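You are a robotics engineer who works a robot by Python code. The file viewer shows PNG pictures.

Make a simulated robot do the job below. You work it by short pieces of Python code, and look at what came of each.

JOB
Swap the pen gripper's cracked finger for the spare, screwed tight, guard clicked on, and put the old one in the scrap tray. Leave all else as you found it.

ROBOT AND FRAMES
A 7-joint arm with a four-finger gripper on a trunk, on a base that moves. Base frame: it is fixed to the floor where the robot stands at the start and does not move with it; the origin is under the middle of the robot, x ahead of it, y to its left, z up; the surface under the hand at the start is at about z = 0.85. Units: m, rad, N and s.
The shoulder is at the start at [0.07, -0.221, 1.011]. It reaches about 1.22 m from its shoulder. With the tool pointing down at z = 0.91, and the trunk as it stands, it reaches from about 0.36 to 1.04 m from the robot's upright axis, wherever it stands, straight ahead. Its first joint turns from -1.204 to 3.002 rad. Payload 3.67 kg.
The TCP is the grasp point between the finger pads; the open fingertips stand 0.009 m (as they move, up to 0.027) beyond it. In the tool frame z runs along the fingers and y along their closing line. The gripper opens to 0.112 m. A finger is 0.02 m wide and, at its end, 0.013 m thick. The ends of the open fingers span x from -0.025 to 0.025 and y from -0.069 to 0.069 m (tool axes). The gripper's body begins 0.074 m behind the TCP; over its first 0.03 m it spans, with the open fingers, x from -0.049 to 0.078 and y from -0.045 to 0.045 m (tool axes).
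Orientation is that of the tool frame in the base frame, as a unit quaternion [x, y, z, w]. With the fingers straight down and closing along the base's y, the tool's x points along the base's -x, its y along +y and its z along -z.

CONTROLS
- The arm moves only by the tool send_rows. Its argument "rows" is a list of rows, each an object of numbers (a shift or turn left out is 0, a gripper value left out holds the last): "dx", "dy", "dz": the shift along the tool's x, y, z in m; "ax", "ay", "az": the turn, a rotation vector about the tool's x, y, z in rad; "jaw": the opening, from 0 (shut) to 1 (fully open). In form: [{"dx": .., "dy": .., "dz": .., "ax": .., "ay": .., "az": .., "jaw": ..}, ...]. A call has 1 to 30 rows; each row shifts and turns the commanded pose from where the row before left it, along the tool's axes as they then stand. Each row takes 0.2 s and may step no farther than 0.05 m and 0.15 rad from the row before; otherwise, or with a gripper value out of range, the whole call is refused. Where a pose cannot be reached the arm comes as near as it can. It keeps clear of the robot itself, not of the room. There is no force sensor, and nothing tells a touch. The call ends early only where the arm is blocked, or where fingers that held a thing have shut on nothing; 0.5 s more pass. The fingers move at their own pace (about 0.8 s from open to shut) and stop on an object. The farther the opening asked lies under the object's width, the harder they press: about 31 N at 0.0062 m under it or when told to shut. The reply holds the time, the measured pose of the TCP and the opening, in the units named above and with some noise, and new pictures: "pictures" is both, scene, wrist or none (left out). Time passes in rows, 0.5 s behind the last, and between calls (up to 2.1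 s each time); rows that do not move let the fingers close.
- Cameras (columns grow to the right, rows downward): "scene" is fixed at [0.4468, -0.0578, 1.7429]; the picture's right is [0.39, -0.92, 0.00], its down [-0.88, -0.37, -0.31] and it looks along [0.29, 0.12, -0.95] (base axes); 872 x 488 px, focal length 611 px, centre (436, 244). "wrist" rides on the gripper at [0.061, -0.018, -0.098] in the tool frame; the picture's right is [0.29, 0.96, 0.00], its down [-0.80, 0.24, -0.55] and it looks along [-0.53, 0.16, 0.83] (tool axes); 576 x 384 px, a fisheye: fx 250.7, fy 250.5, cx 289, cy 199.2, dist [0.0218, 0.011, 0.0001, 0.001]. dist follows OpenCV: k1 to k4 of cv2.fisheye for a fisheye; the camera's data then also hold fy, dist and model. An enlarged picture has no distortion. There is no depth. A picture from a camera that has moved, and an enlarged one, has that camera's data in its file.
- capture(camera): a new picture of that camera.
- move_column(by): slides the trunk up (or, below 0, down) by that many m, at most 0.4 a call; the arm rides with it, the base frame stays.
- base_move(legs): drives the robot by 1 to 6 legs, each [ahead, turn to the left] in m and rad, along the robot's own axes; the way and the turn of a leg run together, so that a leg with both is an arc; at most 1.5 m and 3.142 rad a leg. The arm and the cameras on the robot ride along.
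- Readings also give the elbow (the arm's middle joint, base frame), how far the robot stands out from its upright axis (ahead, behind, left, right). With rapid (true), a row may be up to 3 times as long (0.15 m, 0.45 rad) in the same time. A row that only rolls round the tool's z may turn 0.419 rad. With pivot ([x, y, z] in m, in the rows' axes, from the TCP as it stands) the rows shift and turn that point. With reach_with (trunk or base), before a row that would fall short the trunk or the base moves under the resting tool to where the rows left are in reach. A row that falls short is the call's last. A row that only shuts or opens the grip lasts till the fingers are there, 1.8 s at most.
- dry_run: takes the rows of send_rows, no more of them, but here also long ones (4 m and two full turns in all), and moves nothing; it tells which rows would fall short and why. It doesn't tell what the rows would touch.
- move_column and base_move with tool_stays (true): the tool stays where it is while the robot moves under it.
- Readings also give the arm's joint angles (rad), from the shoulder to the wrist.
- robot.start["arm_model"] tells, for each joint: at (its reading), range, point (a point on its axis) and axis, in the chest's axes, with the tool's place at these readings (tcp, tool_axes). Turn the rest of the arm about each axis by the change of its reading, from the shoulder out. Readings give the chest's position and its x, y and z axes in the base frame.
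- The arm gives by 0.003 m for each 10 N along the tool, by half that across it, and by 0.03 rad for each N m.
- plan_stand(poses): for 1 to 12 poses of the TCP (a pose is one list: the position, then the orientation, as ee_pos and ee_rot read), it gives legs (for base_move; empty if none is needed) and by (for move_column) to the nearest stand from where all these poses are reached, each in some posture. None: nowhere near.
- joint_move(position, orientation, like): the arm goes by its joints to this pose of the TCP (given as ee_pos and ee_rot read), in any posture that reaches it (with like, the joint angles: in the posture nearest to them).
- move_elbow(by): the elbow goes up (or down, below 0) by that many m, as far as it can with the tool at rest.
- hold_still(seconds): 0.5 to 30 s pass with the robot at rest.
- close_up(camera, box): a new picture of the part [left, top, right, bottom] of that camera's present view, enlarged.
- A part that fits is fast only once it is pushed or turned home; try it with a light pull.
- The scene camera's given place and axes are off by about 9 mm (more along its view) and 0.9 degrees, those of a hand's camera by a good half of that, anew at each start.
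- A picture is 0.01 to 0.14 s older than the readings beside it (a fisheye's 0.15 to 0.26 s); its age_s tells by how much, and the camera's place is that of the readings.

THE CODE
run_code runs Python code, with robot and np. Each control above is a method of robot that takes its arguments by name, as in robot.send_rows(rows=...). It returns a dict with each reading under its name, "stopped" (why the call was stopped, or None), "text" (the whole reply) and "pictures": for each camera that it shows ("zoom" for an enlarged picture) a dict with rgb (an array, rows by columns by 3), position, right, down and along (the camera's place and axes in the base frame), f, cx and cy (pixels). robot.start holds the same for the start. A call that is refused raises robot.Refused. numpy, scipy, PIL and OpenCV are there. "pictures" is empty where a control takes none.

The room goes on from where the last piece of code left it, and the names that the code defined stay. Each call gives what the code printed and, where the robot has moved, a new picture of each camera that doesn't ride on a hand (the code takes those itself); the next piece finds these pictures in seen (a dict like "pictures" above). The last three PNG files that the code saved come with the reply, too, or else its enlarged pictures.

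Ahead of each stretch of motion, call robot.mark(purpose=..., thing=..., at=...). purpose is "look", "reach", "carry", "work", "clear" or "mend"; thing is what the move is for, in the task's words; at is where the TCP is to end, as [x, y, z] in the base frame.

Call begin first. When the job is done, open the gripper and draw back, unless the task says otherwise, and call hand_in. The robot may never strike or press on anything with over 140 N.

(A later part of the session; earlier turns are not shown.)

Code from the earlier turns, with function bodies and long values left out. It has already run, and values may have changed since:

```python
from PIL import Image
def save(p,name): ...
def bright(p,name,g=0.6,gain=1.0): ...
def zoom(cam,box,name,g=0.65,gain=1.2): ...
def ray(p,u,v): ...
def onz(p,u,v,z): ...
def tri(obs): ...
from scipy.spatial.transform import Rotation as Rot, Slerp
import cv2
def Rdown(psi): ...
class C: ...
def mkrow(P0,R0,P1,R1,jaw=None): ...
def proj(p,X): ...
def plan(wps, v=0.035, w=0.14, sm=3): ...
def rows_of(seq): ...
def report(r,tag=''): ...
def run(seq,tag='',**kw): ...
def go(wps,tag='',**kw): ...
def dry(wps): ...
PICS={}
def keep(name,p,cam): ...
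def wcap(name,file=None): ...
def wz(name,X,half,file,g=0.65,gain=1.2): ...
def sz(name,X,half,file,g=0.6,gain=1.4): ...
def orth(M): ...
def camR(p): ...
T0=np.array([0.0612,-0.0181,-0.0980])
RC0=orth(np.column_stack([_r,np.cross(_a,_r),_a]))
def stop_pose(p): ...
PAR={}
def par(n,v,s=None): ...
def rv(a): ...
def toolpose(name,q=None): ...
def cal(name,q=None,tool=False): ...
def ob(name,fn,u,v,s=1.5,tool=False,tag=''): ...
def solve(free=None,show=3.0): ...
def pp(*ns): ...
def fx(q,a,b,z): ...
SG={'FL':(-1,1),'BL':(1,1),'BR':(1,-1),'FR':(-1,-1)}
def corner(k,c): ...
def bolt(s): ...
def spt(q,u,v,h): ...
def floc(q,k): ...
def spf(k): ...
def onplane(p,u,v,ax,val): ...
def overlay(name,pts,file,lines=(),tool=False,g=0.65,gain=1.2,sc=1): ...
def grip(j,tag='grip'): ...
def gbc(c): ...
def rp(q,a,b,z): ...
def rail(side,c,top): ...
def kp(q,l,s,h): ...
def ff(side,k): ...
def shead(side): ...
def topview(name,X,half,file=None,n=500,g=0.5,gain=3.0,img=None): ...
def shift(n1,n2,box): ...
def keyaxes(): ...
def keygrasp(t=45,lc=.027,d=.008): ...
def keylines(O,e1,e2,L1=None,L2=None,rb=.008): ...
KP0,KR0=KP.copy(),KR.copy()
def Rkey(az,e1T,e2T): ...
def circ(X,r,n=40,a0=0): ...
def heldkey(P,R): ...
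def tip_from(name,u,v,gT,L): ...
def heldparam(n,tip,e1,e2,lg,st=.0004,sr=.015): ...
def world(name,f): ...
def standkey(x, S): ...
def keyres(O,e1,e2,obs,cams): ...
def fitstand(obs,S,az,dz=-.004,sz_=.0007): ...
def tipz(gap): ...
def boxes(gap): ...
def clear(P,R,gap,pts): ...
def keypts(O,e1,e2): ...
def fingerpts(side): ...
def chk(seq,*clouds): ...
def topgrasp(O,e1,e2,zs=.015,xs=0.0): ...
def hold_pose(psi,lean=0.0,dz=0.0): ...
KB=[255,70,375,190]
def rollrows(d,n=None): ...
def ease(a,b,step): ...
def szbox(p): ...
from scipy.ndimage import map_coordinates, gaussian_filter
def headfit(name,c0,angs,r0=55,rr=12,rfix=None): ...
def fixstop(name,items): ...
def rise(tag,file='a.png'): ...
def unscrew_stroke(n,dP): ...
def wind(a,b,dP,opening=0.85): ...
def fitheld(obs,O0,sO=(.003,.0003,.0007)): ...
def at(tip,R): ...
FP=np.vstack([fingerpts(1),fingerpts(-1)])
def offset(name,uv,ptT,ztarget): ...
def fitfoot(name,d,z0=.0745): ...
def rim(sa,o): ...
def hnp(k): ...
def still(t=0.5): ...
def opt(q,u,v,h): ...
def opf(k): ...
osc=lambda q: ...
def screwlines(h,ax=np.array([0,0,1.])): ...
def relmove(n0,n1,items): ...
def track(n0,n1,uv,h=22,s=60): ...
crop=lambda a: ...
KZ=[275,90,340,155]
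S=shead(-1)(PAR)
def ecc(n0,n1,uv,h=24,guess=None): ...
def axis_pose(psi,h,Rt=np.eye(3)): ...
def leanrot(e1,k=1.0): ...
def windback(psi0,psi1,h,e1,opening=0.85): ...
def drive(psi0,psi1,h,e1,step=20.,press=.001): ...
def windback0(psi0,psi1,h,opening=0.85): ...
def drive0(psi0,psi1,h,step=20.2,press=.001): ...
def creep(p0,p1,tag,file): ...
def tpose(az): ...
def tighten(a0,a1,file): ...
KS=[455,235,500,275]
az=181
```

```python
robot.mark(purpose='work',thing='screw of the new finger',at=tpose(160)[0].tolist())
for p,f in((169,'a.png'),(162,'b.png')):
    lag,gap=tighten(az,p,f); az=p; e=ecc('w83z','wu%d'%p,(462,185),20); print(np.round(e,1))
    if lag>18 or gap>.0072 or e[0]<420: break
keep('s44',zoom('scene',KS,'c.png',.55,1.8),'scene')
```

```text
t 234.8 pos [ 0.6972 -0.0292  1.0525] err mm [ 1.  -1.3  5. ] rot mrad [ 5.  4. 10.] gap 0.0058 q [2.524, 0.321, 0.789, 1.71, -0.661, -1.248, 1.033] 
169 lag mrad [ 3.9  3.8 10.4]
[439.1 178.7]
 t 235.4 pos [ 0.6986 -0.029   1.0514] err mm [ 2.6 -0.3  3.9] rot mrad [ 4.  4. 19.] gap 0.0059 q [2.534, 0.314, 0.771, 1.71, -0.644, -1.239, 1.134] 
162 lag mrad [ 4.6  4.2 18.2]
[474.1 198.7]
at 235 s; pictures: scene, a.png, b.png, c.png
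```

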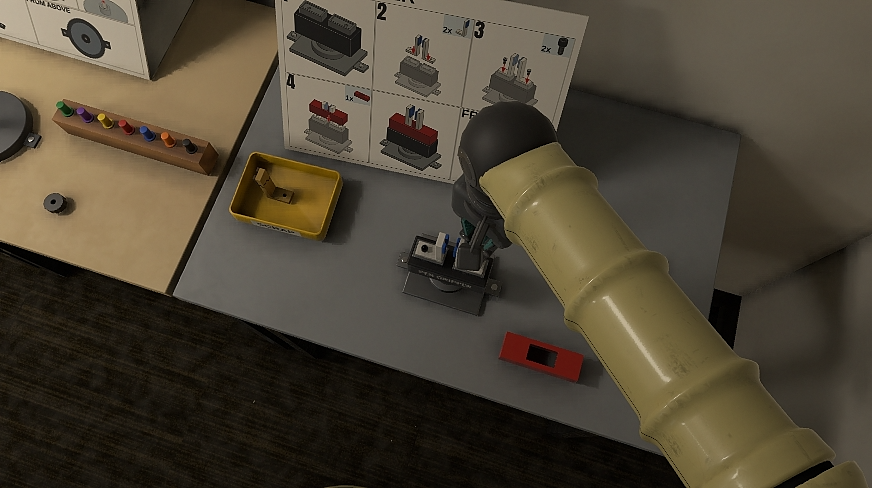

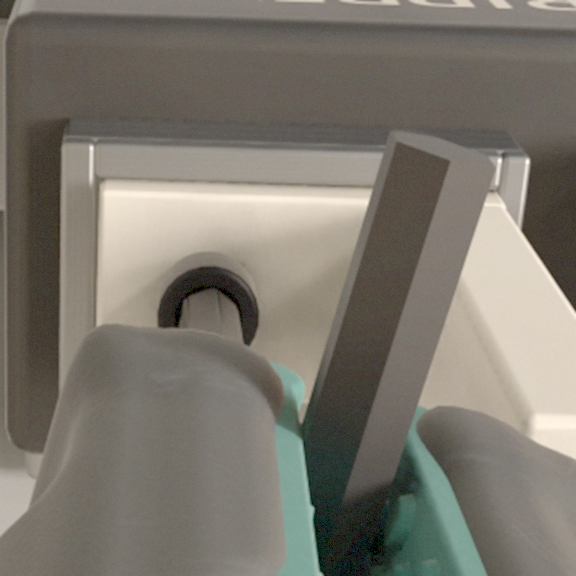

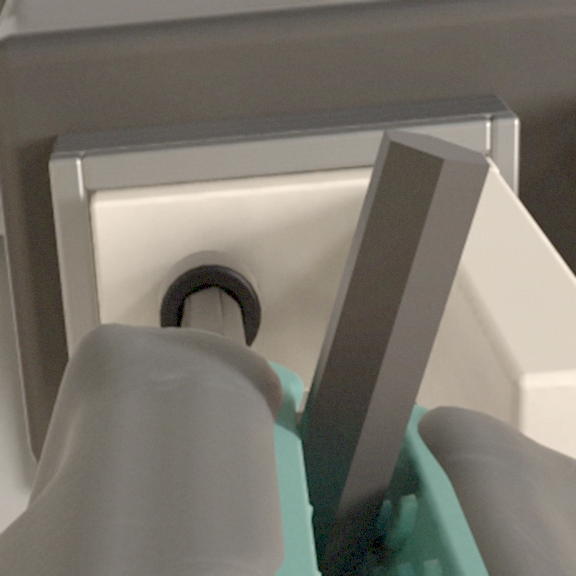

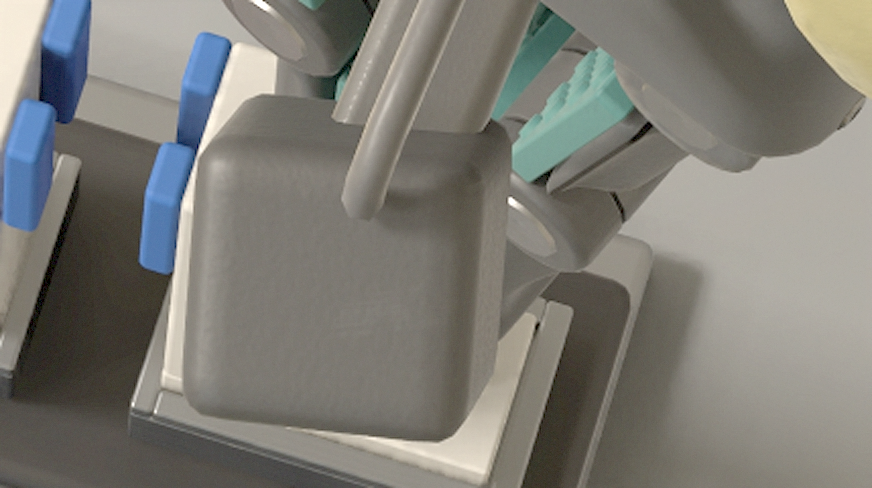

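```python
for p,f in((156,'a.png'),):
    lag,gap=tighten(az,p,f); az=p
keep('s45',zoom('scene',KS,'c.png',.55,1.8),'scene')
```

```text
t 236.1 pos [ 0.6971 -0.0304  1.0526] err mm [ 1.4 -0.9  5.1] rot mrad [ 8. -1. 18.] gap 0.0066 q [2.553, 0.3, 0.745, 1.716, -0.62, -1.218, 1.218] 
156 lag mrad [ 7.7 -0.4 18.3]
at 236 s; pictures: scene, a.png, c.png
```

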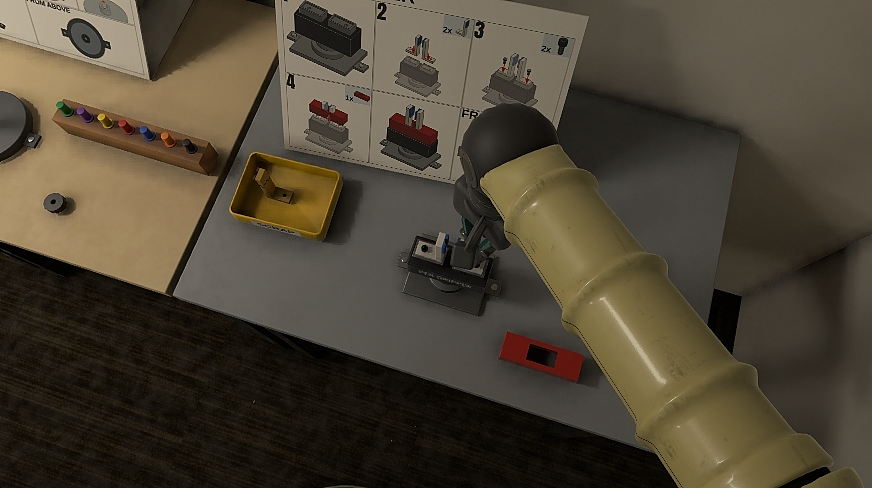

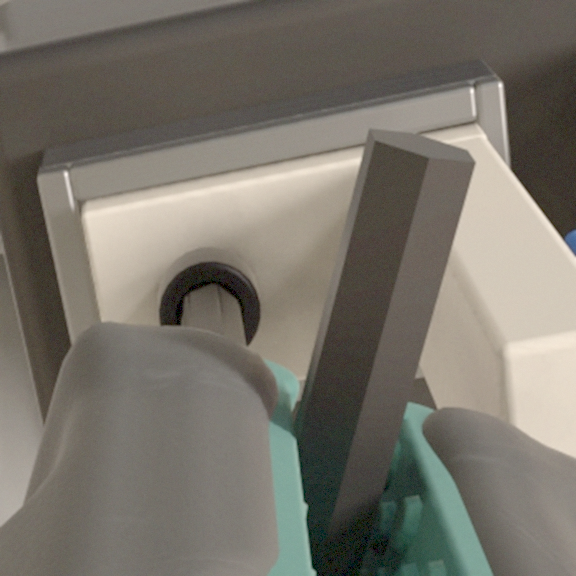

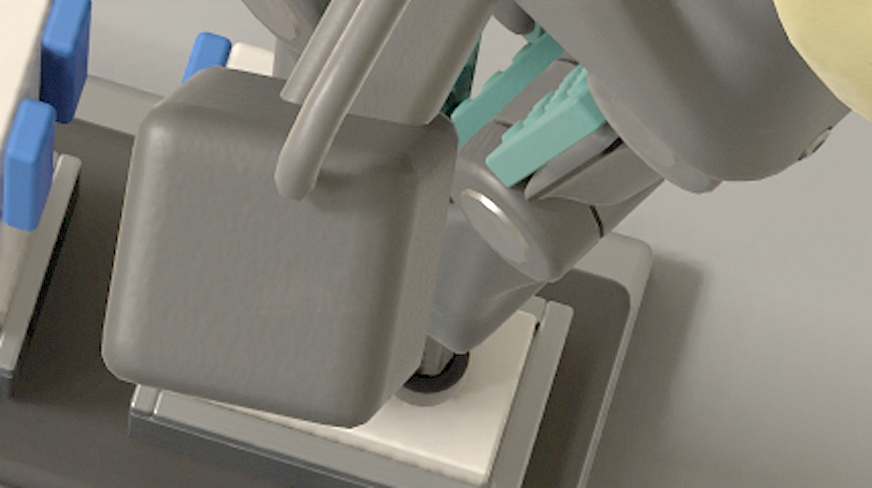

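```python
Pa,Ra=tpose(164); Pa=Pa+[0,0,.001]; Pb=Pa+Ra@np.array([.0235,0,0])
robot.mark(purpose='work',thing='screw of the new finger',at=Pb.tolist())
run([(*tpose(160),0.),(Pa,Ra,0.),(Pa,Ra,0.),(Pa,Ra,0.2)])
keep('w85',zoom('wrist',KB,'a.png',0.55,1.6),'wrist')
run([(Pa+(Pb-Pa)*t,Ra,0.2) for t in(.2,.55,.85,1,1)])
keep('w86',zoom('wrist',[240,90,360,210],'b.png',0.55,1.6),'wrist'); keep('s46',zoom('scene',KS,'c.png',.55,1.8),'scene')
```

```text
t 237.3 pos [ 0.6976 -0.03    1.0523] err mm [ 1.5 -1.5  3.8] rot mrad [ 1.  0. -8.] gap 0.0219 q [2.536, 0.312, 0.771, 1.712, -0.651, -1.239, 1.127] 
 t 238.3 pos [ 0.6759 -0.023   1.052 ] err mm [ 2.4 -1.1  3.1] rot mrad [ 1. -2. -6.] gap 0.0219 q [2.567, 0.312, 0.775, 1.765, -0.639, -1.22, 1.154]
at 238 s; pictures: scene, a.png, b.png, c.png
```

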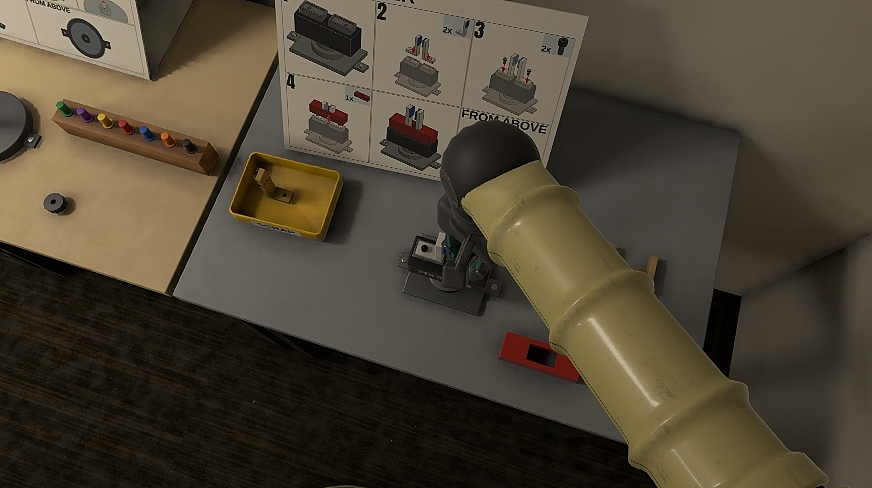

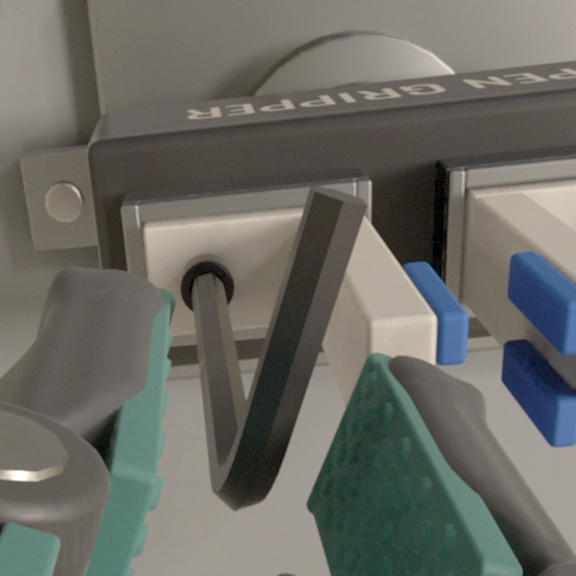

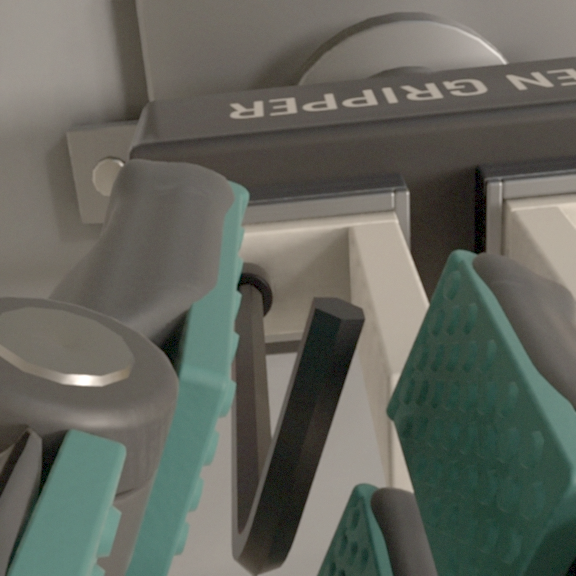

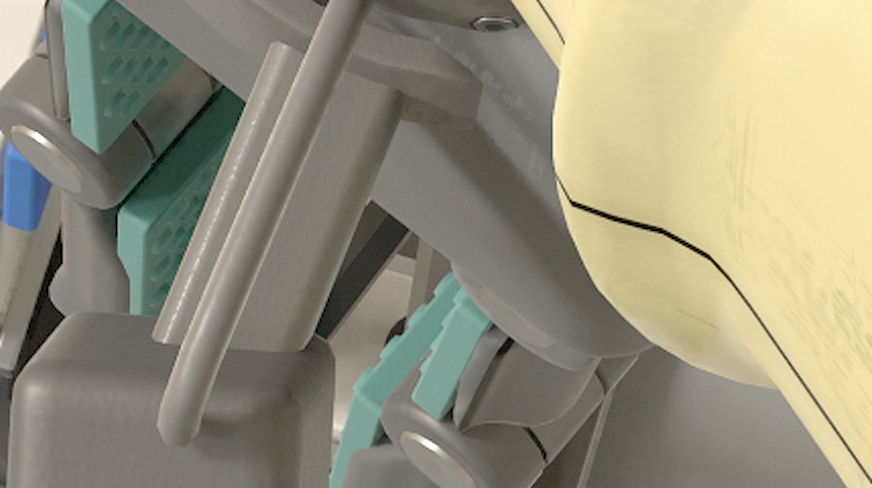

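```python
fixstop('w85',[(bolt(-1),(63,201),1),(shead(-1),(207.5,286),1.5),(rim(-1,1),(122,205),2),(rim(-1,0),(371,180),2)])
O,e1,e2=fitstand([('w85','end',339,195),('w85','short',272,400),('w85','long',222,380)],S,np.radians(164),dz=-.0037)
OT=C.R.T@(O-toolpose('w86')[0]); print(OT)
tipT=np.array([-.0175,0.0005,.1065]); PIV=C.P+C.R@tipT-[0,0,.001]; RT0=C.R.copy(); AZ0=164.
grip(0.0); KZ2=[272,110,337,175]; keep('w87',zoom('wrist',KZ2,'x.png',0.5,2.5),'wrist')
KZs=KZ; KZ=KZ2; az=164
for p,f in((157,'a.png'),(152,'b.png'),(147,'c.png')):
    lag,gap=tighten(az,p,f); az=p
    if lag>28 or gap>.0068: break
KZ=KZs
```

```text
rms 0.6855261290398129
true-cmd [ 1.6889 -1.0575  3.1557]
lean deg [-0.4535  0.2929] az 165.45228262676613 tip [-3.7586 -0.0047  0.0267] res [-0.1 -0.1 -0.3  0.4 -0.   0.  -0.1 -0.   0.1]
[-0.015   0.0013  0.0148]
grip t 239.1 pos [ 0.6762 -0.0226  1.0516] err mm [ 2.7 -0.7  2.7] rot mrad [-1. -1. -4.] gap 0.0052 q [2.567, 0.311, 0.775, 1.765, -0.639, -1.218, 1.154] 
 t 239.9 pos [ 0.6764 -0.0215  1.0525] err mm [ 2.2 -1.4  4.6] rot mrad [ 9.  1. 11.] gap 0.0058 q [2.574, 0.304, 0.761, 1.761, -0.618, -1.208, 1.243] 
157 lag mrad [ 7.8  1.2 12.2]
 t 240.5 pos [ 0.6773 -0.0204  1.0513] err mm [ 2.5 -1.5  3.4] rot mrad [ 4.  3. 16.] gap 0.0058 q [2.583, 0.288, 0.742, 1.756, -0.593, -1.199, 1.307] 
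152 lag mrad [ 4.   3.4 16.3]
 t 240.9 pos [ 0.6784 -0.0193  1.0523] err mm [ 2.8 -1.6  4.4] rot mrad [ 4.  5. 25.] gap 0.0058 q [2.595, 0.272, 0.723, 1.752, -0.572, -1.189, 1.368] 
147 lag mrad [ 4.9  4.6 23.4]
at 241 s; pictures: scene, a.png, b.png, c.png
```

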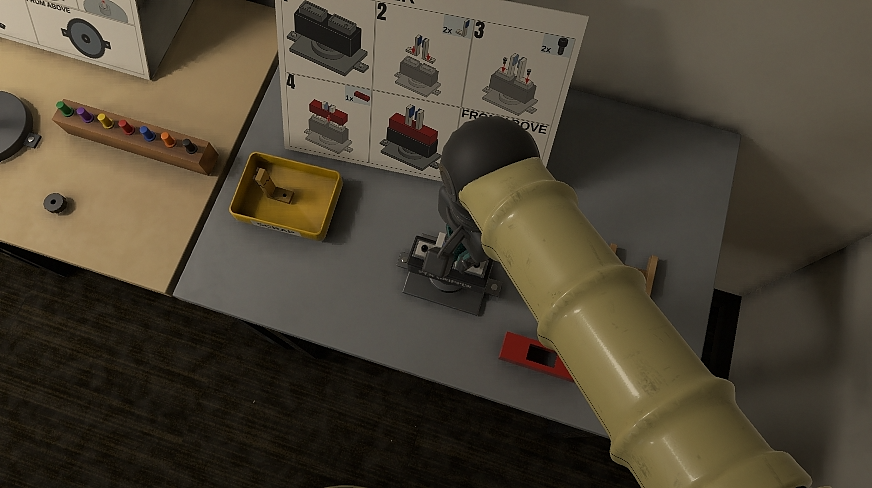

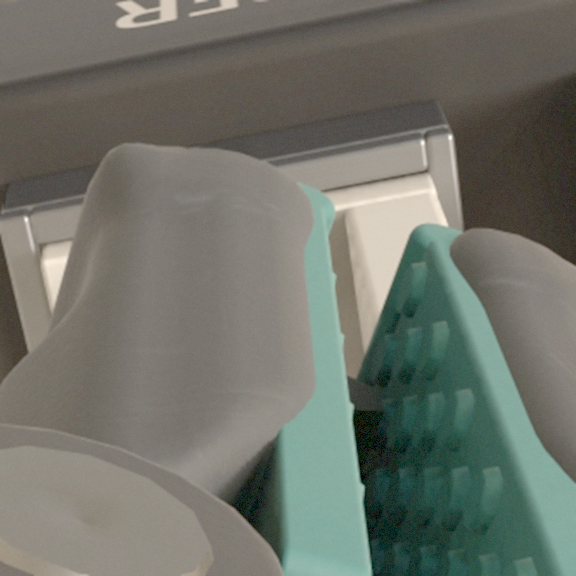

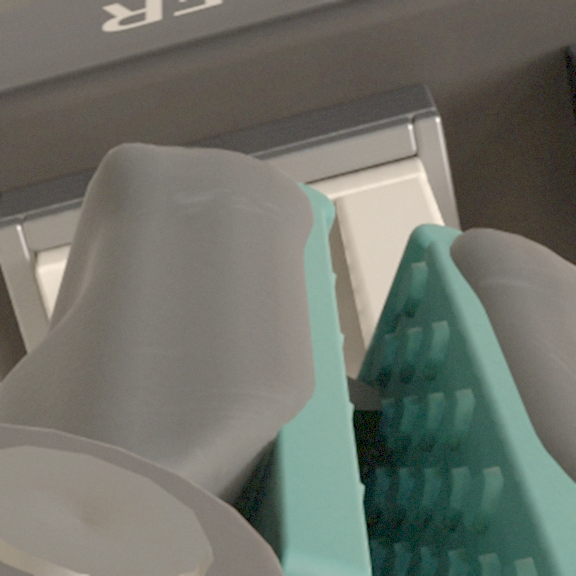

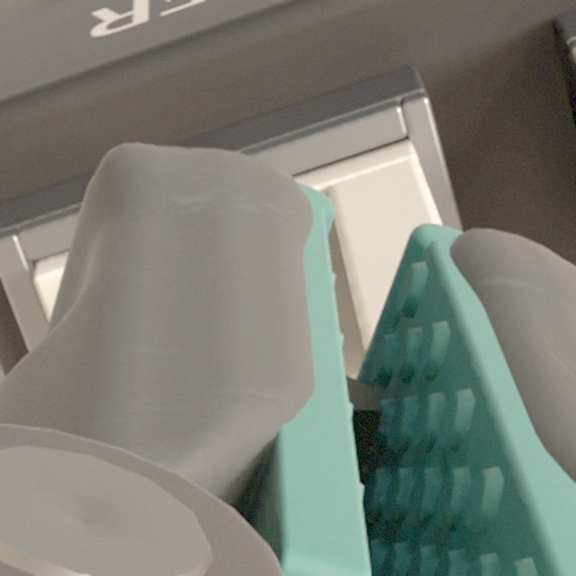

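```python
KZ=KZ2; lag,gap=tighten(az,140,'c.png'); KZ=KZs
Pa,Ra=tpose(146); Pa=Pa+[0,0,.001]
robot.mark(purpose='clear',thing='hex key',at=(Pa+[0,0,.03]).tolist())
run([(*tpose(143),0.),(Pa,Ra,0.),(Pa,Ra,0.),(Pa,Ra,0.3)]+[(Pa+[0,0,z],Ra,0.3) for z in(.005,.016,.028,.034)])
keep('w88',zoom('wrist',[240,85,360,205],'a.png',0.55,1.6),'wrist'); keep('s47',zoom('scene',KS,'b.png',.55,1.8),'scene'); Image.open('c.png').save('c.png')
```

```text
t 241.7 pos [ 0.6779 -0.0174  1.0529] err mm [ 1.2 -1.2  5. ] rot mrad [ 5.  2. 19.] gap 0.0058 q [2.608, 0.257, 0.703, 1.752, -0.548, -1.175, 1.478] 
140 lag mrad [ 4.4  1.9 18.7]
 t 244.0 pos [ 0.6773 -0.0175  1.0863] err mm [ 1.6 -0.   3.4] rot mrad [-3.  3. -8.] gap 0.0341 q [2.621, 0.269, 0.731, 1.712, -0.546, -1.246, 1.401]
at 244 s; pictures: scene, a.png, b.png, c.png
```

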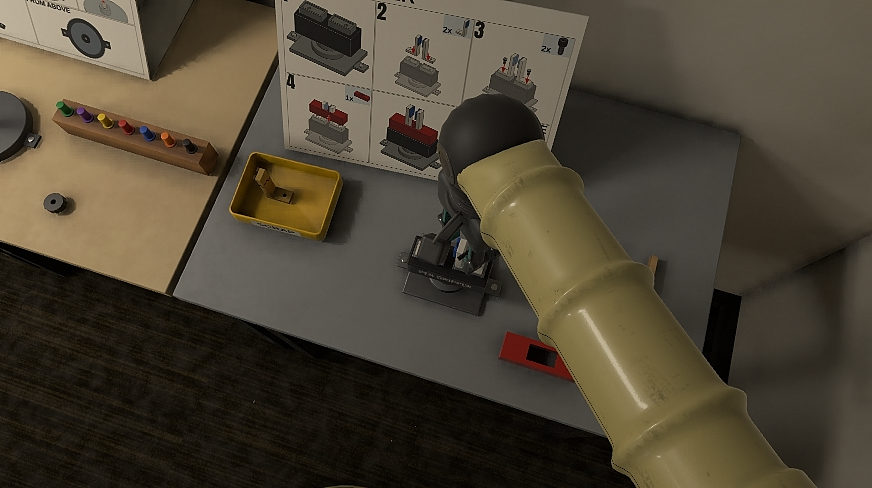

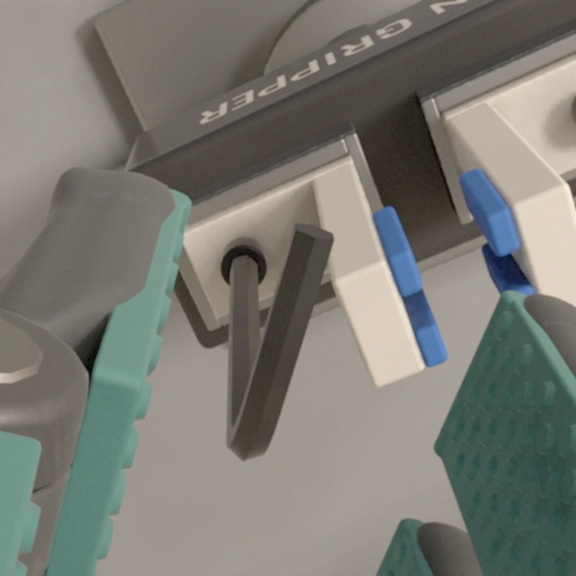

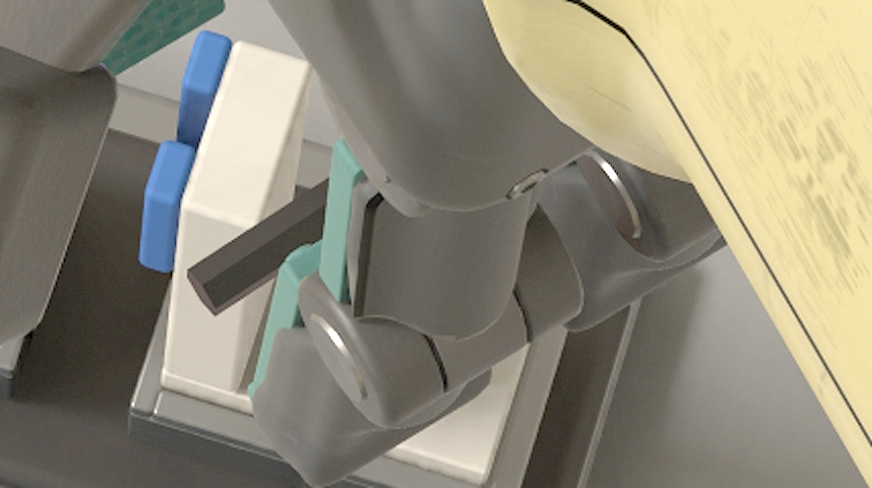

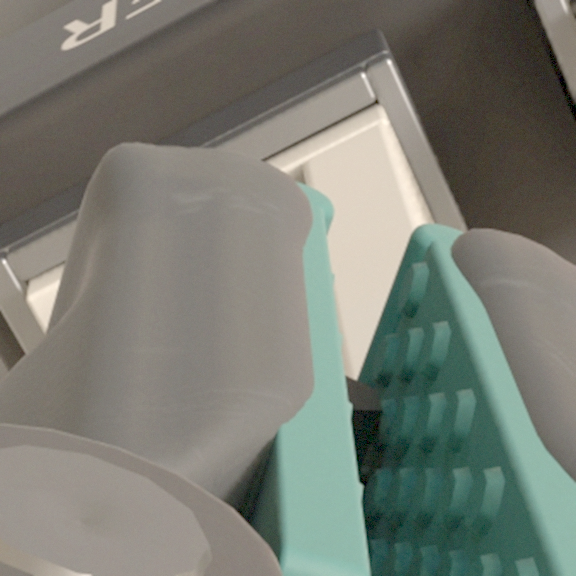

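```python
def ecc_mask(n0,n1,box,motion=cv2.MOTION_TRANSLATION):
    return shift(n0,n1,box)
for n in('wu157','wu152','wu147','wu140'): print(n,shift('w87',n,(20,420,340,570)),shift('w87',n,(400,300,570,560)),shift('w87',n,(352,385,400,430)))
# true yaw from the plate/body edge: the body's front top edge
from scipy.ndimage import sobel
def edge_yaw(n):
    p=PICS[n]; o=dict(f=p['f'],cx=p['cx'],cy=p['cy']); R=p['R']@rv(PAR['wr'])@RC0; o.update(position=p['P']+[.002,-.001,.004]+p['R']@(T0+PAR['wt']),right=R[:,0],down=R[:,1],along=R[:,2])
    g=gaussian_filter(np.asarray(p['rgb']).astype(float).mean(2),1.2); pts=[]
    for b in np.linspace(-.04,-.010,30):
        a=np.linspace(-.0155,-.0115,161); uv=proj(o,[fx(PAR,x,b,PAR['rim'][3]) for x in a])
        m=uv[80]
        if m[1]>130 and 80<m[0]<345: continue
        v=map_coordinates(g,[uv[:,1],uv[:,0]],order=1); pts.append((b,a[np.argmax(np.gradient(v))]))
    pts=np.array(pts); 
    if len(pts)<6: return None
    k=np.polyfit(pts[:,0],pts[:,1],1); return round(k[0]*1e3,1),len(pts),round(np.std(pts[:,1]-np.polyval(k,pts[:,0]))*1e3,3)
for n in('w87','wu157','wu152','wu147','wu140'): print(n,edge_yaw(n))
fixstop('w88',[(shead(-1),(243.5,267),1.5),(rim(-1,0),(357,133),2),(corner('plate','FR'),(97,18),2),(ff(-1,'toF'),(334,276),3),(ff(-1,'toB'),(376,388),3)])
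O,e1,e2=fitstand([('w88','end',314,231),('w88','short',268,390),('w88','long',243,330),('s47','end',202,293),('s47','short',280,237)],S,np.radians(146),dz=-.0038)
overlay('w88',[],'a.png',keylines(O,e1,e2),gain=1.6)
```

```text
wu157 (0.996, array([-1.0818, -0.3739])) (0.998, array([-0.808, -0.078])) (0.983, array([-1.1181, -0.6318]))
wu152 (0.991, array([-1.4645, -0.4767])) (0.997, array([-0.5174,  0.159 ])) (0.977, array([-1.3867, -0.6487]))
wu147 (0.987, array([-2.0129, -0.7465])) (0.994, array([-0.3028,  0.2006])) (0.973, array([-1.9109, -0.786 ]))
wu140 (0.977, array([-3.1249, -1.2984])) (0.988, array([0.3628, 0.368 ])) (0.963, array([-2.7165, -1.1011]))
w87 (np.float64(0.7), 10, np.float64(0.058))
wu157 (np.float64(-50.9), 8, np.float64(0.267))
wu152 (np.float64(-23.6), 8, np.float64(0.25))
wu147 (np.float64(26.4), 11, np.float64(0.221))
wu140 (np.float64(41.2), 14, np.float64(0.036))
rms 0.78282212523296
true-cmd [ 2.3616 -0.5452  3.0949]
lean deg [-0.7885  0.7515] az 147.07422184454154 tip [-3.4917 -0.0254 -0.0707] res [ 0.8  0.3 -0.3 -1.2 -0.2 -0.3  1.6 -0.   0.   0.4 -0.1 -0.4]
at 244 s; pictures: a.png
```

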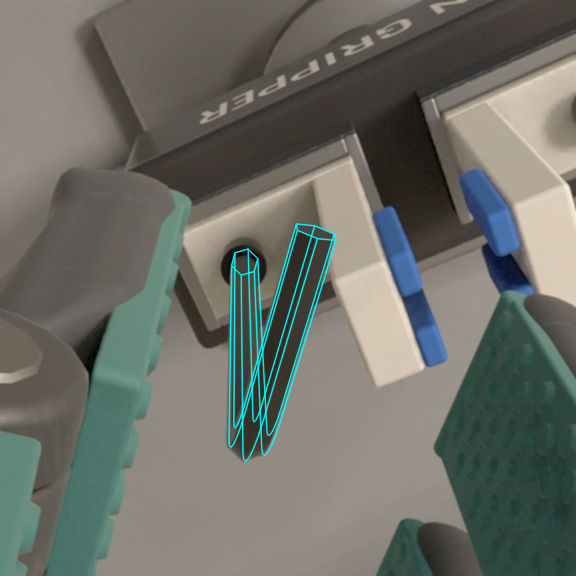

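```python
def sidegrasp(O,e1,e2,lc=.022,d=.008):
    n=np.cross(e2,e1); s=np.sqrt(.5); z=s*(e1-n); x=s*(e1+n); R=np.column_stack([x,np.cross(z,x),z])
    return O+e1*lc-n*d-R@np.array([-.025,0,.0257]),R
GP,GR=sidegrasp(O,e1,e2); print(GP,GR.T@e2,GR[:,2])
E7=np.array([.0018,-.001,.003])
Rm=C.R@rv(Rot.from_matrix(C.R.T@GR).as_rotvec()*.55); pre=GP-GR[:,2]*.028
wps=[(pre+[0,0,.045]-E7,Rm,0.24),(pre-E7,GR,0.2)]
seq=plan(wps); seq+=[seq[-1]]; KP_=keypts(O,e1,e2); chk([(P+E7,R,j) for P,R,j in seq]+[(GP,GR,.16)],KP_,FP); print(dry(wps+[(GP,None)]))
robot.mark(purpose='reach',thing='hex key',at=GP.tolist())
if min(clear(P+E7,R,j*.112,KP_) for P,R,j in seq)>.009:
    run(seq)
    keep('w89',zoom('wrist',[215,75,395,255],'a.png',0.55,1.6),'wrist'); keep('w89s',zoom('wrist',[275,70,355,150],'b.png',0.55,1.6),'wrist'); keep('s48',zoom('scene',KS,'c.png',.55,1.8),'scene')
```

```text
[ 0.6749 -0.0493  1.0158] [-0.  1. -0.] [ 0.3941  0.5843 -0.7095]
[26. 23. 20. 20. 20. 23. 27. 27. 25. 20. 16. 12.  9. 10. 11. 11.  9.]
[53. 53. 52. 53. 53. 55. 58. 58. 56. 51. 46. 41. 37. 35. 33. 33.  6.]
every row is in reach
 t 247.4 pos [ 0.6634 -0.0643  1.0358] err mm [1.3 0.4 3.1] rot mrad [-1. -4. -1.] gap 0.0219 q [2.459, 0.846, 0.92, 2.157, -1.185, -0.572, 0.134]
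at 247 s; pictures: scene, a.png, b.png, c.png
```

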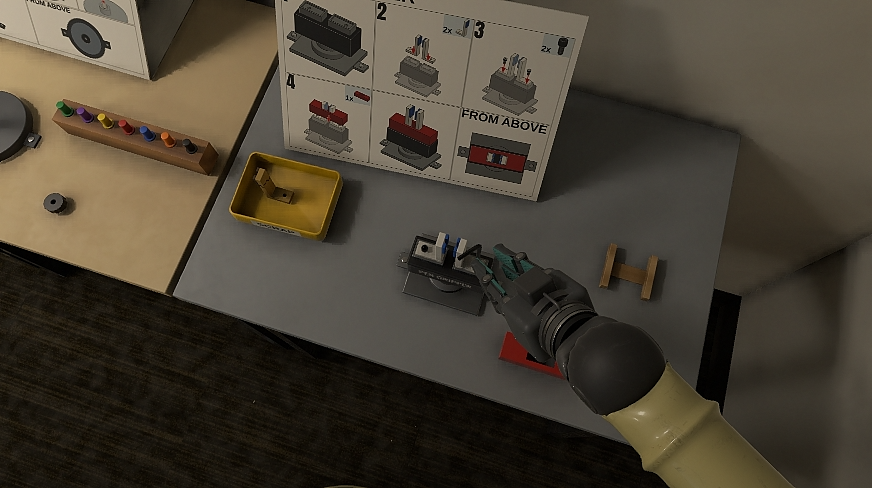

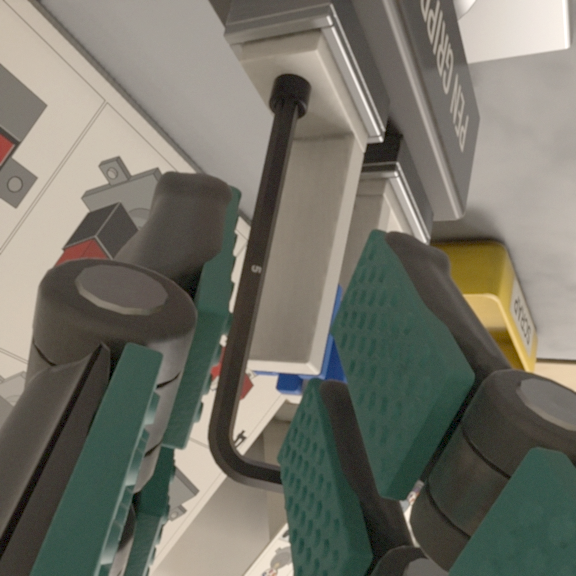

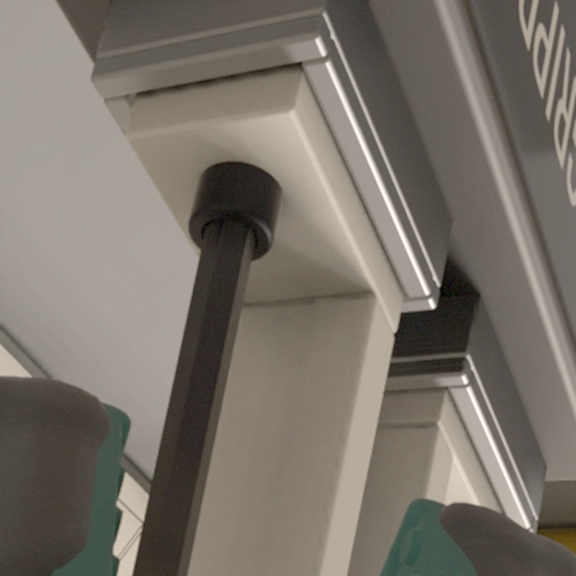

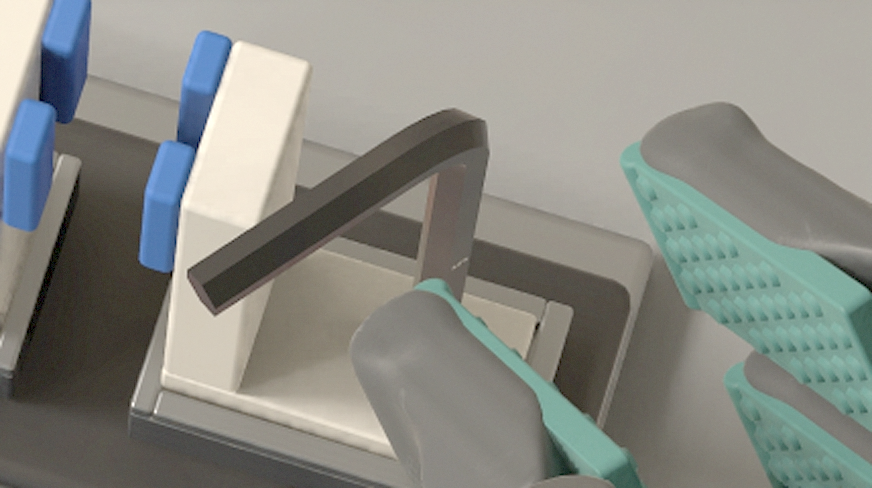

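```python
fixstop('w89s',[(shead(-1),(231,235),1.5),(rim(-1,1),(326,36),2),(rim(1,1),(92,80),2),(rim(-1,0),(438,307),2),(ff(-1,'oF'),(293,109),2),(ff(-1,'oB'),(125,137),2)])
O,e1,e2=fitstand([('w89s','long',162,570),('w89','long',224,410),('w89','short',275,477),('s48','end',202,293),('s48','short',360,181),('s48','long',452,220)],S,np.radians(146),dz=-.0038)
P,R=toolpose('w89s'); dP=P-C.P; GP,GR=sidegrasp(O,e1,e2); GPc=GP-dP
robot.mark(purpose='reach',thing='hex key',at=GP.tolist())
seq=plan([(GPc,GR,0.15,0.009)],sm=2); run(seq+[seq[-1],(GPc,GR,0.)])
assert 0.0045<C.r['finger_gap']<0.0075
keep('w90',zoom('wrist',[275,70,355,150],'a.png',0.55,1.6),'wrist')
robot.mark(purpose='carry',thing='hex key',at=KP0.tolist())
run([(GPc-e1*z,GR,0.) for z in(.001,.003,.007,.013)])
keep('w91',zoom('wrist',[275,70,355,150],'b.png',0.55,1.6),'wrist'); keep('s49',zoom('scene',KS,'c.png',.55,1.8),'scene')
```

```text
rms 1.066605949350188
true-cmd [ 1.6387 -1.7677  2.7365]
lean deg [-0.5739  1.0395] az 147.89853646567653 tip [-3.6117 -0.0492 -0.0941] res [ 0.9  0.5 -0.2 -0.2 -0.5  1.4 -1.8 -0.   0.1  0.3 -0.2 -0.5]
 t 249.2 pos [ 0.6752 -0.0479  1.0158] err mm [ 1.3 -0.5  2.7] rot mrad [ 4. -2. -6.] gap 0.0064 q [2.426, 0.796, 0.906, 2.136, -1.206, -0.525, 0.148] 
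 t 250.5 pos [ 0.676  -0.0489  1.0287] err mm [ 2.3 -1.7  2.6] rot mrad [ 4.  0. -4.] gap 0.0064 q [2.423, 0.803, 0.932, 2.128, -1.187, -0.555, 0.14]
at 250 s; pictures: scene, a.png, b.png, c.png
```

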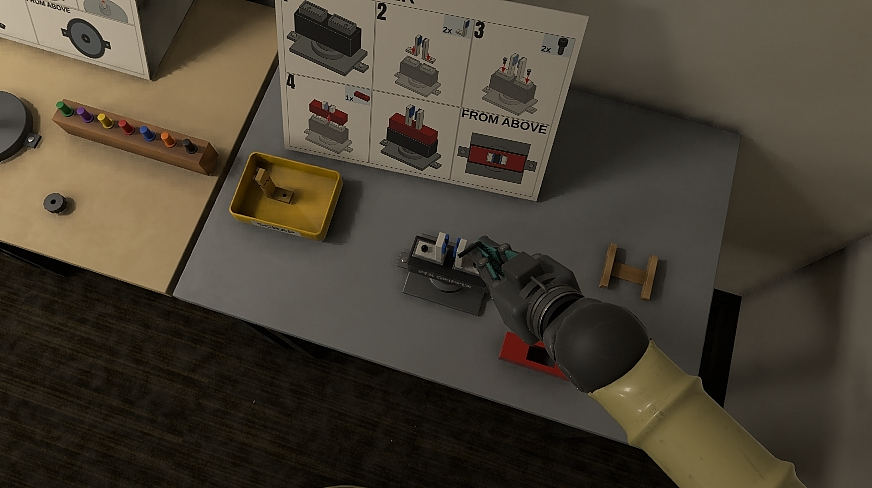

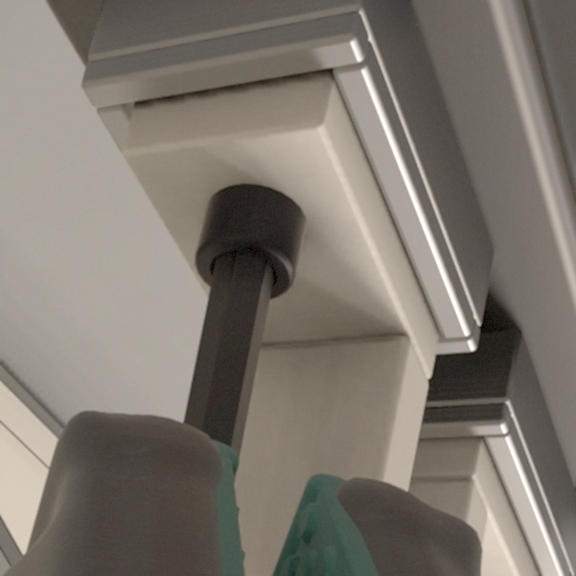

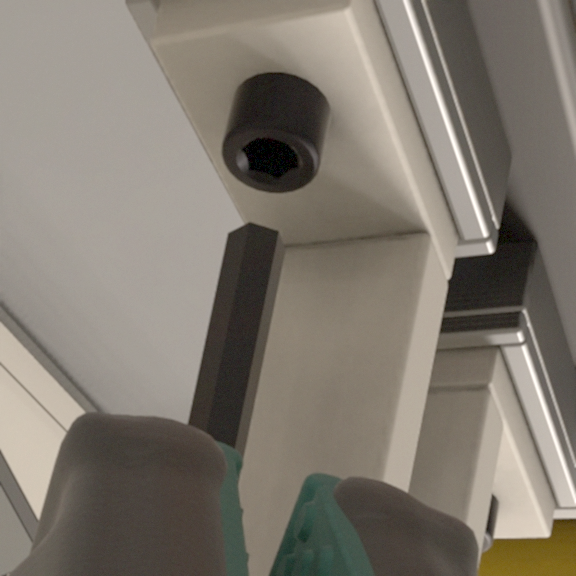

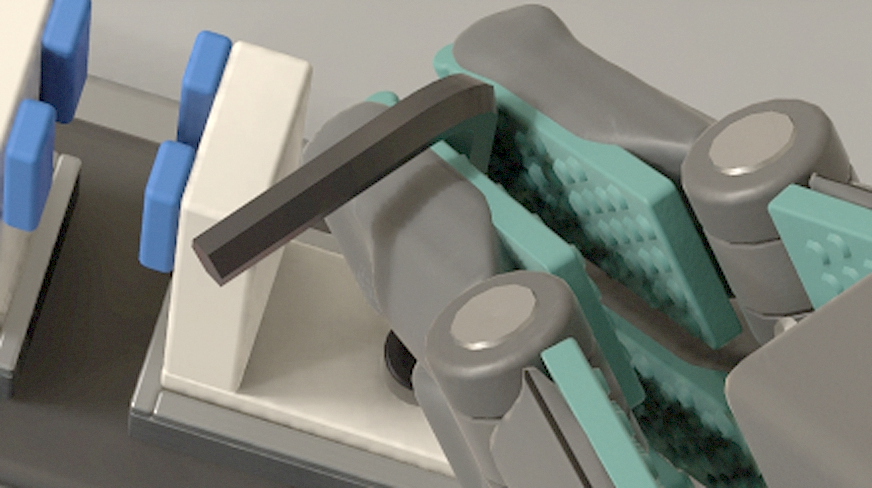

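```python
OT=GR.T@(O-GP); e1T=GR.T@e1; e2T=GR.T@e2; tipT=OT+e1T*PAR['kd'][0]; print(proj(cal('w91',tool=True),tipT))
gT=OT+e1T*.022; t2=tip_from('w91',255,243,gT,PAR['kd'][0]-.022); print(tipT,t2)
tipT=t2; e1T=(t2-gT)/np.linalg.norm(t2-gT); e2T=e2T-e1T*(e1T@e2T); e2T/=np.linalg.norm(e2T); OT=tipT-e1T*PAR['kd'][0]
w1,w2=keyaxes(); RR=np.column_stack([w1,w2,np.cross(w1,w2)])@np.column_stack([e1T,e2T,np.cross(e1T,e2T)]).T
RP=kp(PAR,0.0005,0,0)-RR@OT; E8=np.array([.001,-.0005,.0024])
wps=[(C.P+[.002,-.03,.012],C.R@rv(Rot.from_matrix(C.R.T@RR).as_rotvec()*.05),None,0.016),(RP-E8+[0,0,.045],RR,None),(RP-E8+[0,0,.005],None,None,0.014)]
seq=plan(wps); seq+=[seq[-1]]; print(dry(wps+[(RP,None)])); print(np.array([P+R@tipT for P,R,j in seq]).round(3)[::2].T, [round(R[2,2],2) for P,R,j in seq][::2])
robot.mark(purpose='carry',thing='hex key',at=RP.tolist())
run(seq)
keep('k4',zoom('scene',[580,235,670,305],'a.png',0.55,1.5),'scene'); wz('w92',kp(PAR,.05,.0,0),80,'b.png',0.55,1.6); sz('s50',fx(PAR,0,0,0.945),30,'c.png')
P,R=toolpose('w92'); print((P+R@OT-kp(PAR,0,0,0))*1e3,(P+R@tipT-kp(PAR,PAR['kd'][0],0,0))*1e3)
```

```text
[[253.7719 254.0146]]
[0.0303 0.     0.0697] [ 0.0315 -0.0004  0.0685]
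every row is in reach
[[ 0.688  0.687  0.687  0.689  0.693  0.697  0.704  0.714  0.726  0.74   0.757  0.772  0.775  0.775]
 [-0.03  -0.046 -0.064 -0.08  -0.094 -0.106 -0.118 -0.13  -0.142 -0.154 -0.168 -0.18  -0.183 -0.183]
 [ 0.956  0.963  0.961  0.951  0.944  0.937  0.932  0.928  0.924  0.921  0.916  0.907  0.884  0.871]] [np.float64(-0.72), np.float64(-0.73), np.float64(-0.76), np.float64(-0.79), np.float64(-0.82), np.float64(-0.84), np.float64(-0.85), np.float64(-0.84), np.float64(-0.83), np.float64(-0.8), np.float64(-0.77), np.float64(-0.73), np.float64(-0.72), np.float64(-0.72)]
 t 256.2 pos [ 0.783  -0.2543  0.9019] err mm [ 1.3 -1.5  3.1] rot mrad [-1. -2. -3.] gap 0.0064 q [2.286, 0.775, 0.564, 1.597, -0.195, -1.026, 1.522] 
[ 0.3163 -0.3211  5.2096] [ 0.6333 -0.291   5.1047]
at 256 s; pictures: scene, a.png, b.png, c.png
```

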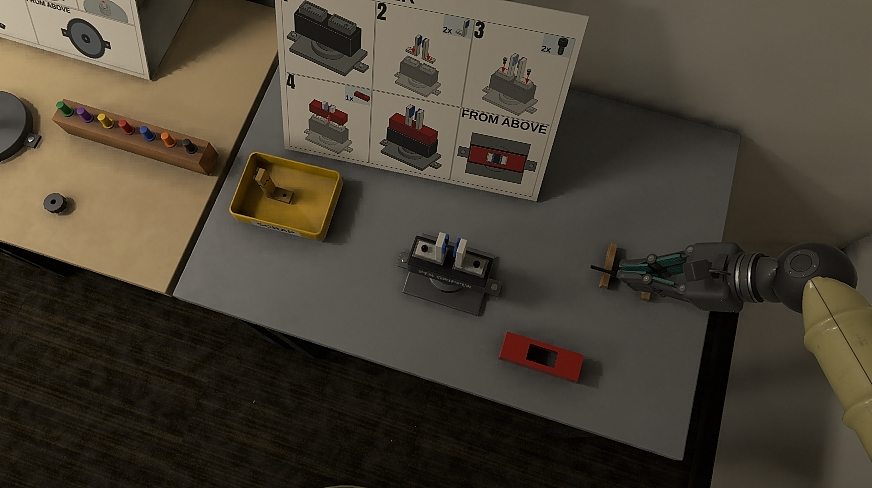

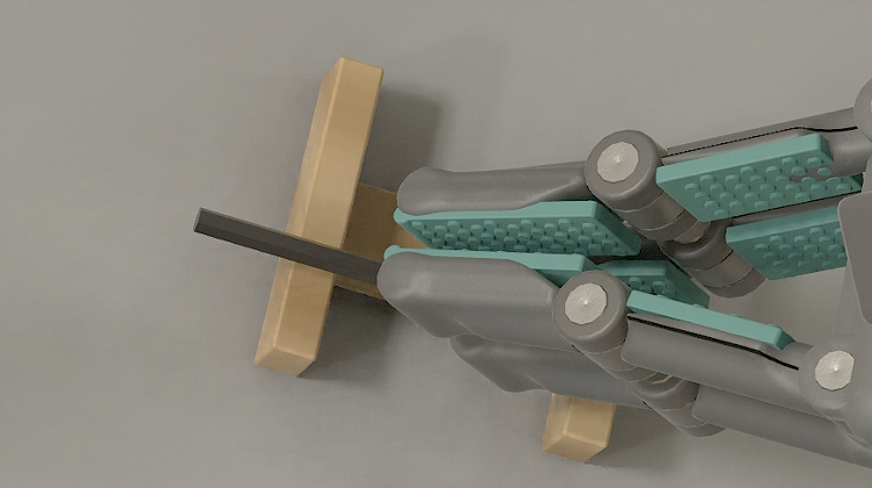

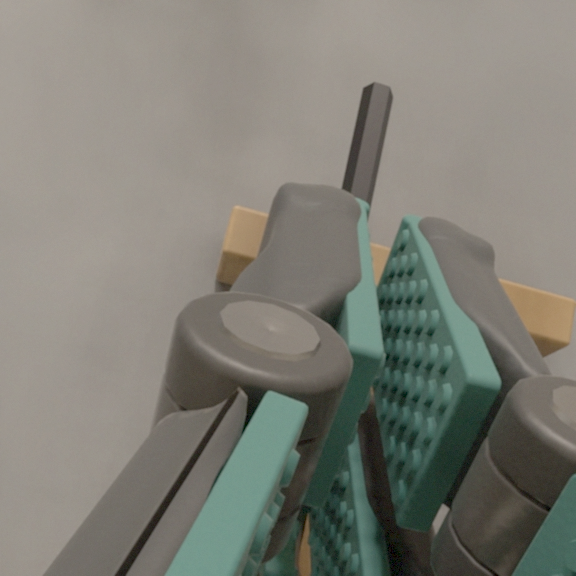

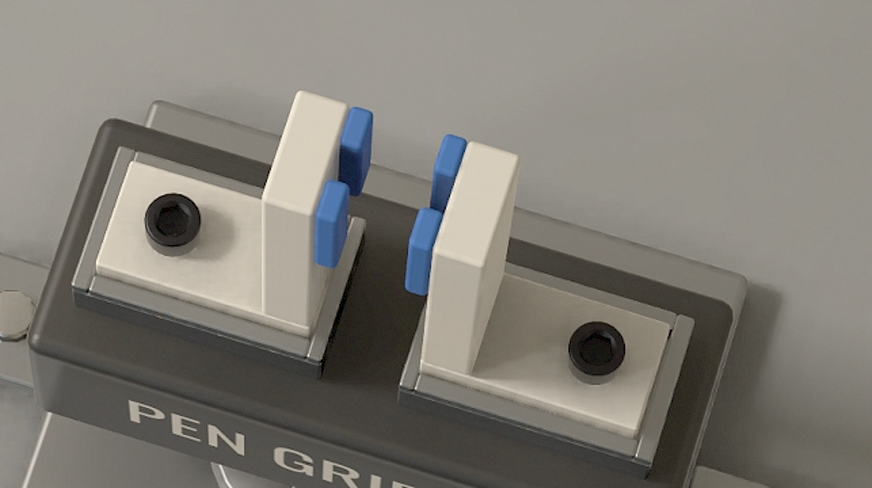

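```python
rise('r20','x.png')
P0=C.P.copy(); R0=C.R; P1=P0+[-.0003,.0003,-.0053]
run([(P0+(P1-P0)*t,R0,0.) for t in(.45,.8,1,1)])
robot.mark(purpose='clear',thing='hex key',at=(P1-R0[:,2]*.03+[0,0,.008]).tolist())
run([(P1,R0,0.2)])
par('gp',[0.621,-0.1603,0.10,0.877])
def gpc(k,c): 
    def f(q):
        g=q['gp']; a,b=SG[c][0]*q[k][0],SG[c][1]*q[k][1]; return np.array([g[0]+a*np.cos(g[2])-b*np.sin(g[2]),g[1]+a*np.sin(g[2])+b*np.cos(g[2]),g[3]])
    return f
for k,c,uv in[('guard','BR',(237,51)),('guard','FR',(425,120)),('guard','BL',(113,523)),('guard','FL',(244,553)),('win','BR',(216,257)),('win','FR',(321,289)),('win','BL',(168,420)),('win','FL',(261,445))]: ob('w9g',gpc(k,c),*uv,tag='gp'+k+c)
solve(['gp','stop%d'%PICS['w9g']['log']]); pp('gp')
RG=Rdown(270+np.degrees(PAR['gp'][2])); GG=np.array([*PAR['gp'][:2],0.8824]); E9=np.array([.0013,-.001,.0025])
wps=[(P1-R0[:,2]*.03+[0,0,.004],None,0.25,0.012),([0.745,-0.245,0.955],R0@rv(Rot.from_matrix(R0.T@(rv([0.39,0.04,0])@Rdown(185))).as_rotvec()*.5),0.35),([0.70,-0.21,0.96],rv([0.39,0.04,0])@Rdown(185),0.45),(GG-E9+[0,0,.06],RG,0.52),(GG-E9+[0,0,.035],None,None,0.015)]
seq=plan(wps,w=.147); print(len(seq),dry(wps+[(GG,None)]))
robot.mark(purpose='reach',thing='guard',at=GG.tolist())
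run(seq)
keep('k5',zoom('scene',[580,235,670,305],'a.png',0.55,1.5),'scene'); GB=[215,48,405,238]; keep('w93',zoom('wrist',GB,'b.png'),'wrist')
print({k+c:proj(cal('w93'),gpc(k,c)(PAR))[0].round(0) for k in('guard','win') for c in SG}); bright(PICS['r20'],'c.png',.5,2.5)
```

```text
match 0.89 [0.1385 0.8151] rise mm 0.37
 t 257.1 pos [ 0.783  -0.2536  0.8955] err mm [ 1.6 -1.1  2. ] rot mrad [-3. -0. -3.] gap 0.0064 q [2.281, 0.775, 0.562, 1.599, -0.195, -1.019, 1.517] 
 t 257.7 pos [ 0.7828 -0.2532  0.895 ] err mm [ 1.4 -0.7  1.5] rot mrad [-3. -0. -3.] gap 0.0221 q [2.279, 0.775, 0.562, 1.599, -0.195, -1.019, 1.517] 
rms 0.7534459318133958
  big s1 guardFL [205. 150.] [-1.2783  5.1513]
  big w47s rim [143.  83.] [-2.4025  3.9951]
gp [ 0.6208 -0.1598  0.0972  0.8792] +- [0.0004 0.0004 0.0031 0.0006]
31 every row is in reach
 t 264.2 pos [ 0.6211 -0.1589  0.9221] err mm [ 1.6 -0.1  3. ] rot mrad [-6.  3. -5.] gap 0.0584 q [2.309, 0.756, 0.96, 2.079, -1.134, -1.293, -0.565] 
 t 264.6 pos [ 0.6204 -0.159   0.9187] err mm [ 0.9 -0.2  3.8] rot mrad [-3.  3. -5.] gap 0.0584 q [2.306, 0.756, 0.955, 2.08, -1.14, -1.286, -0.564] 
{'guardFL': array([248., 578.]), 'guardBL': array([111., 549.]), 'guardBR': array([238.,  45.]), 'guardFR': array([444., 116.]), 'winFL': array([265., 465.]), 'winBL': array([169., 442.]), 'winBR': array([218., 269.]), 'winFR': array([330., 301.])}
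at 265 s; pictures: scene, a.png, b.png, c.png
```

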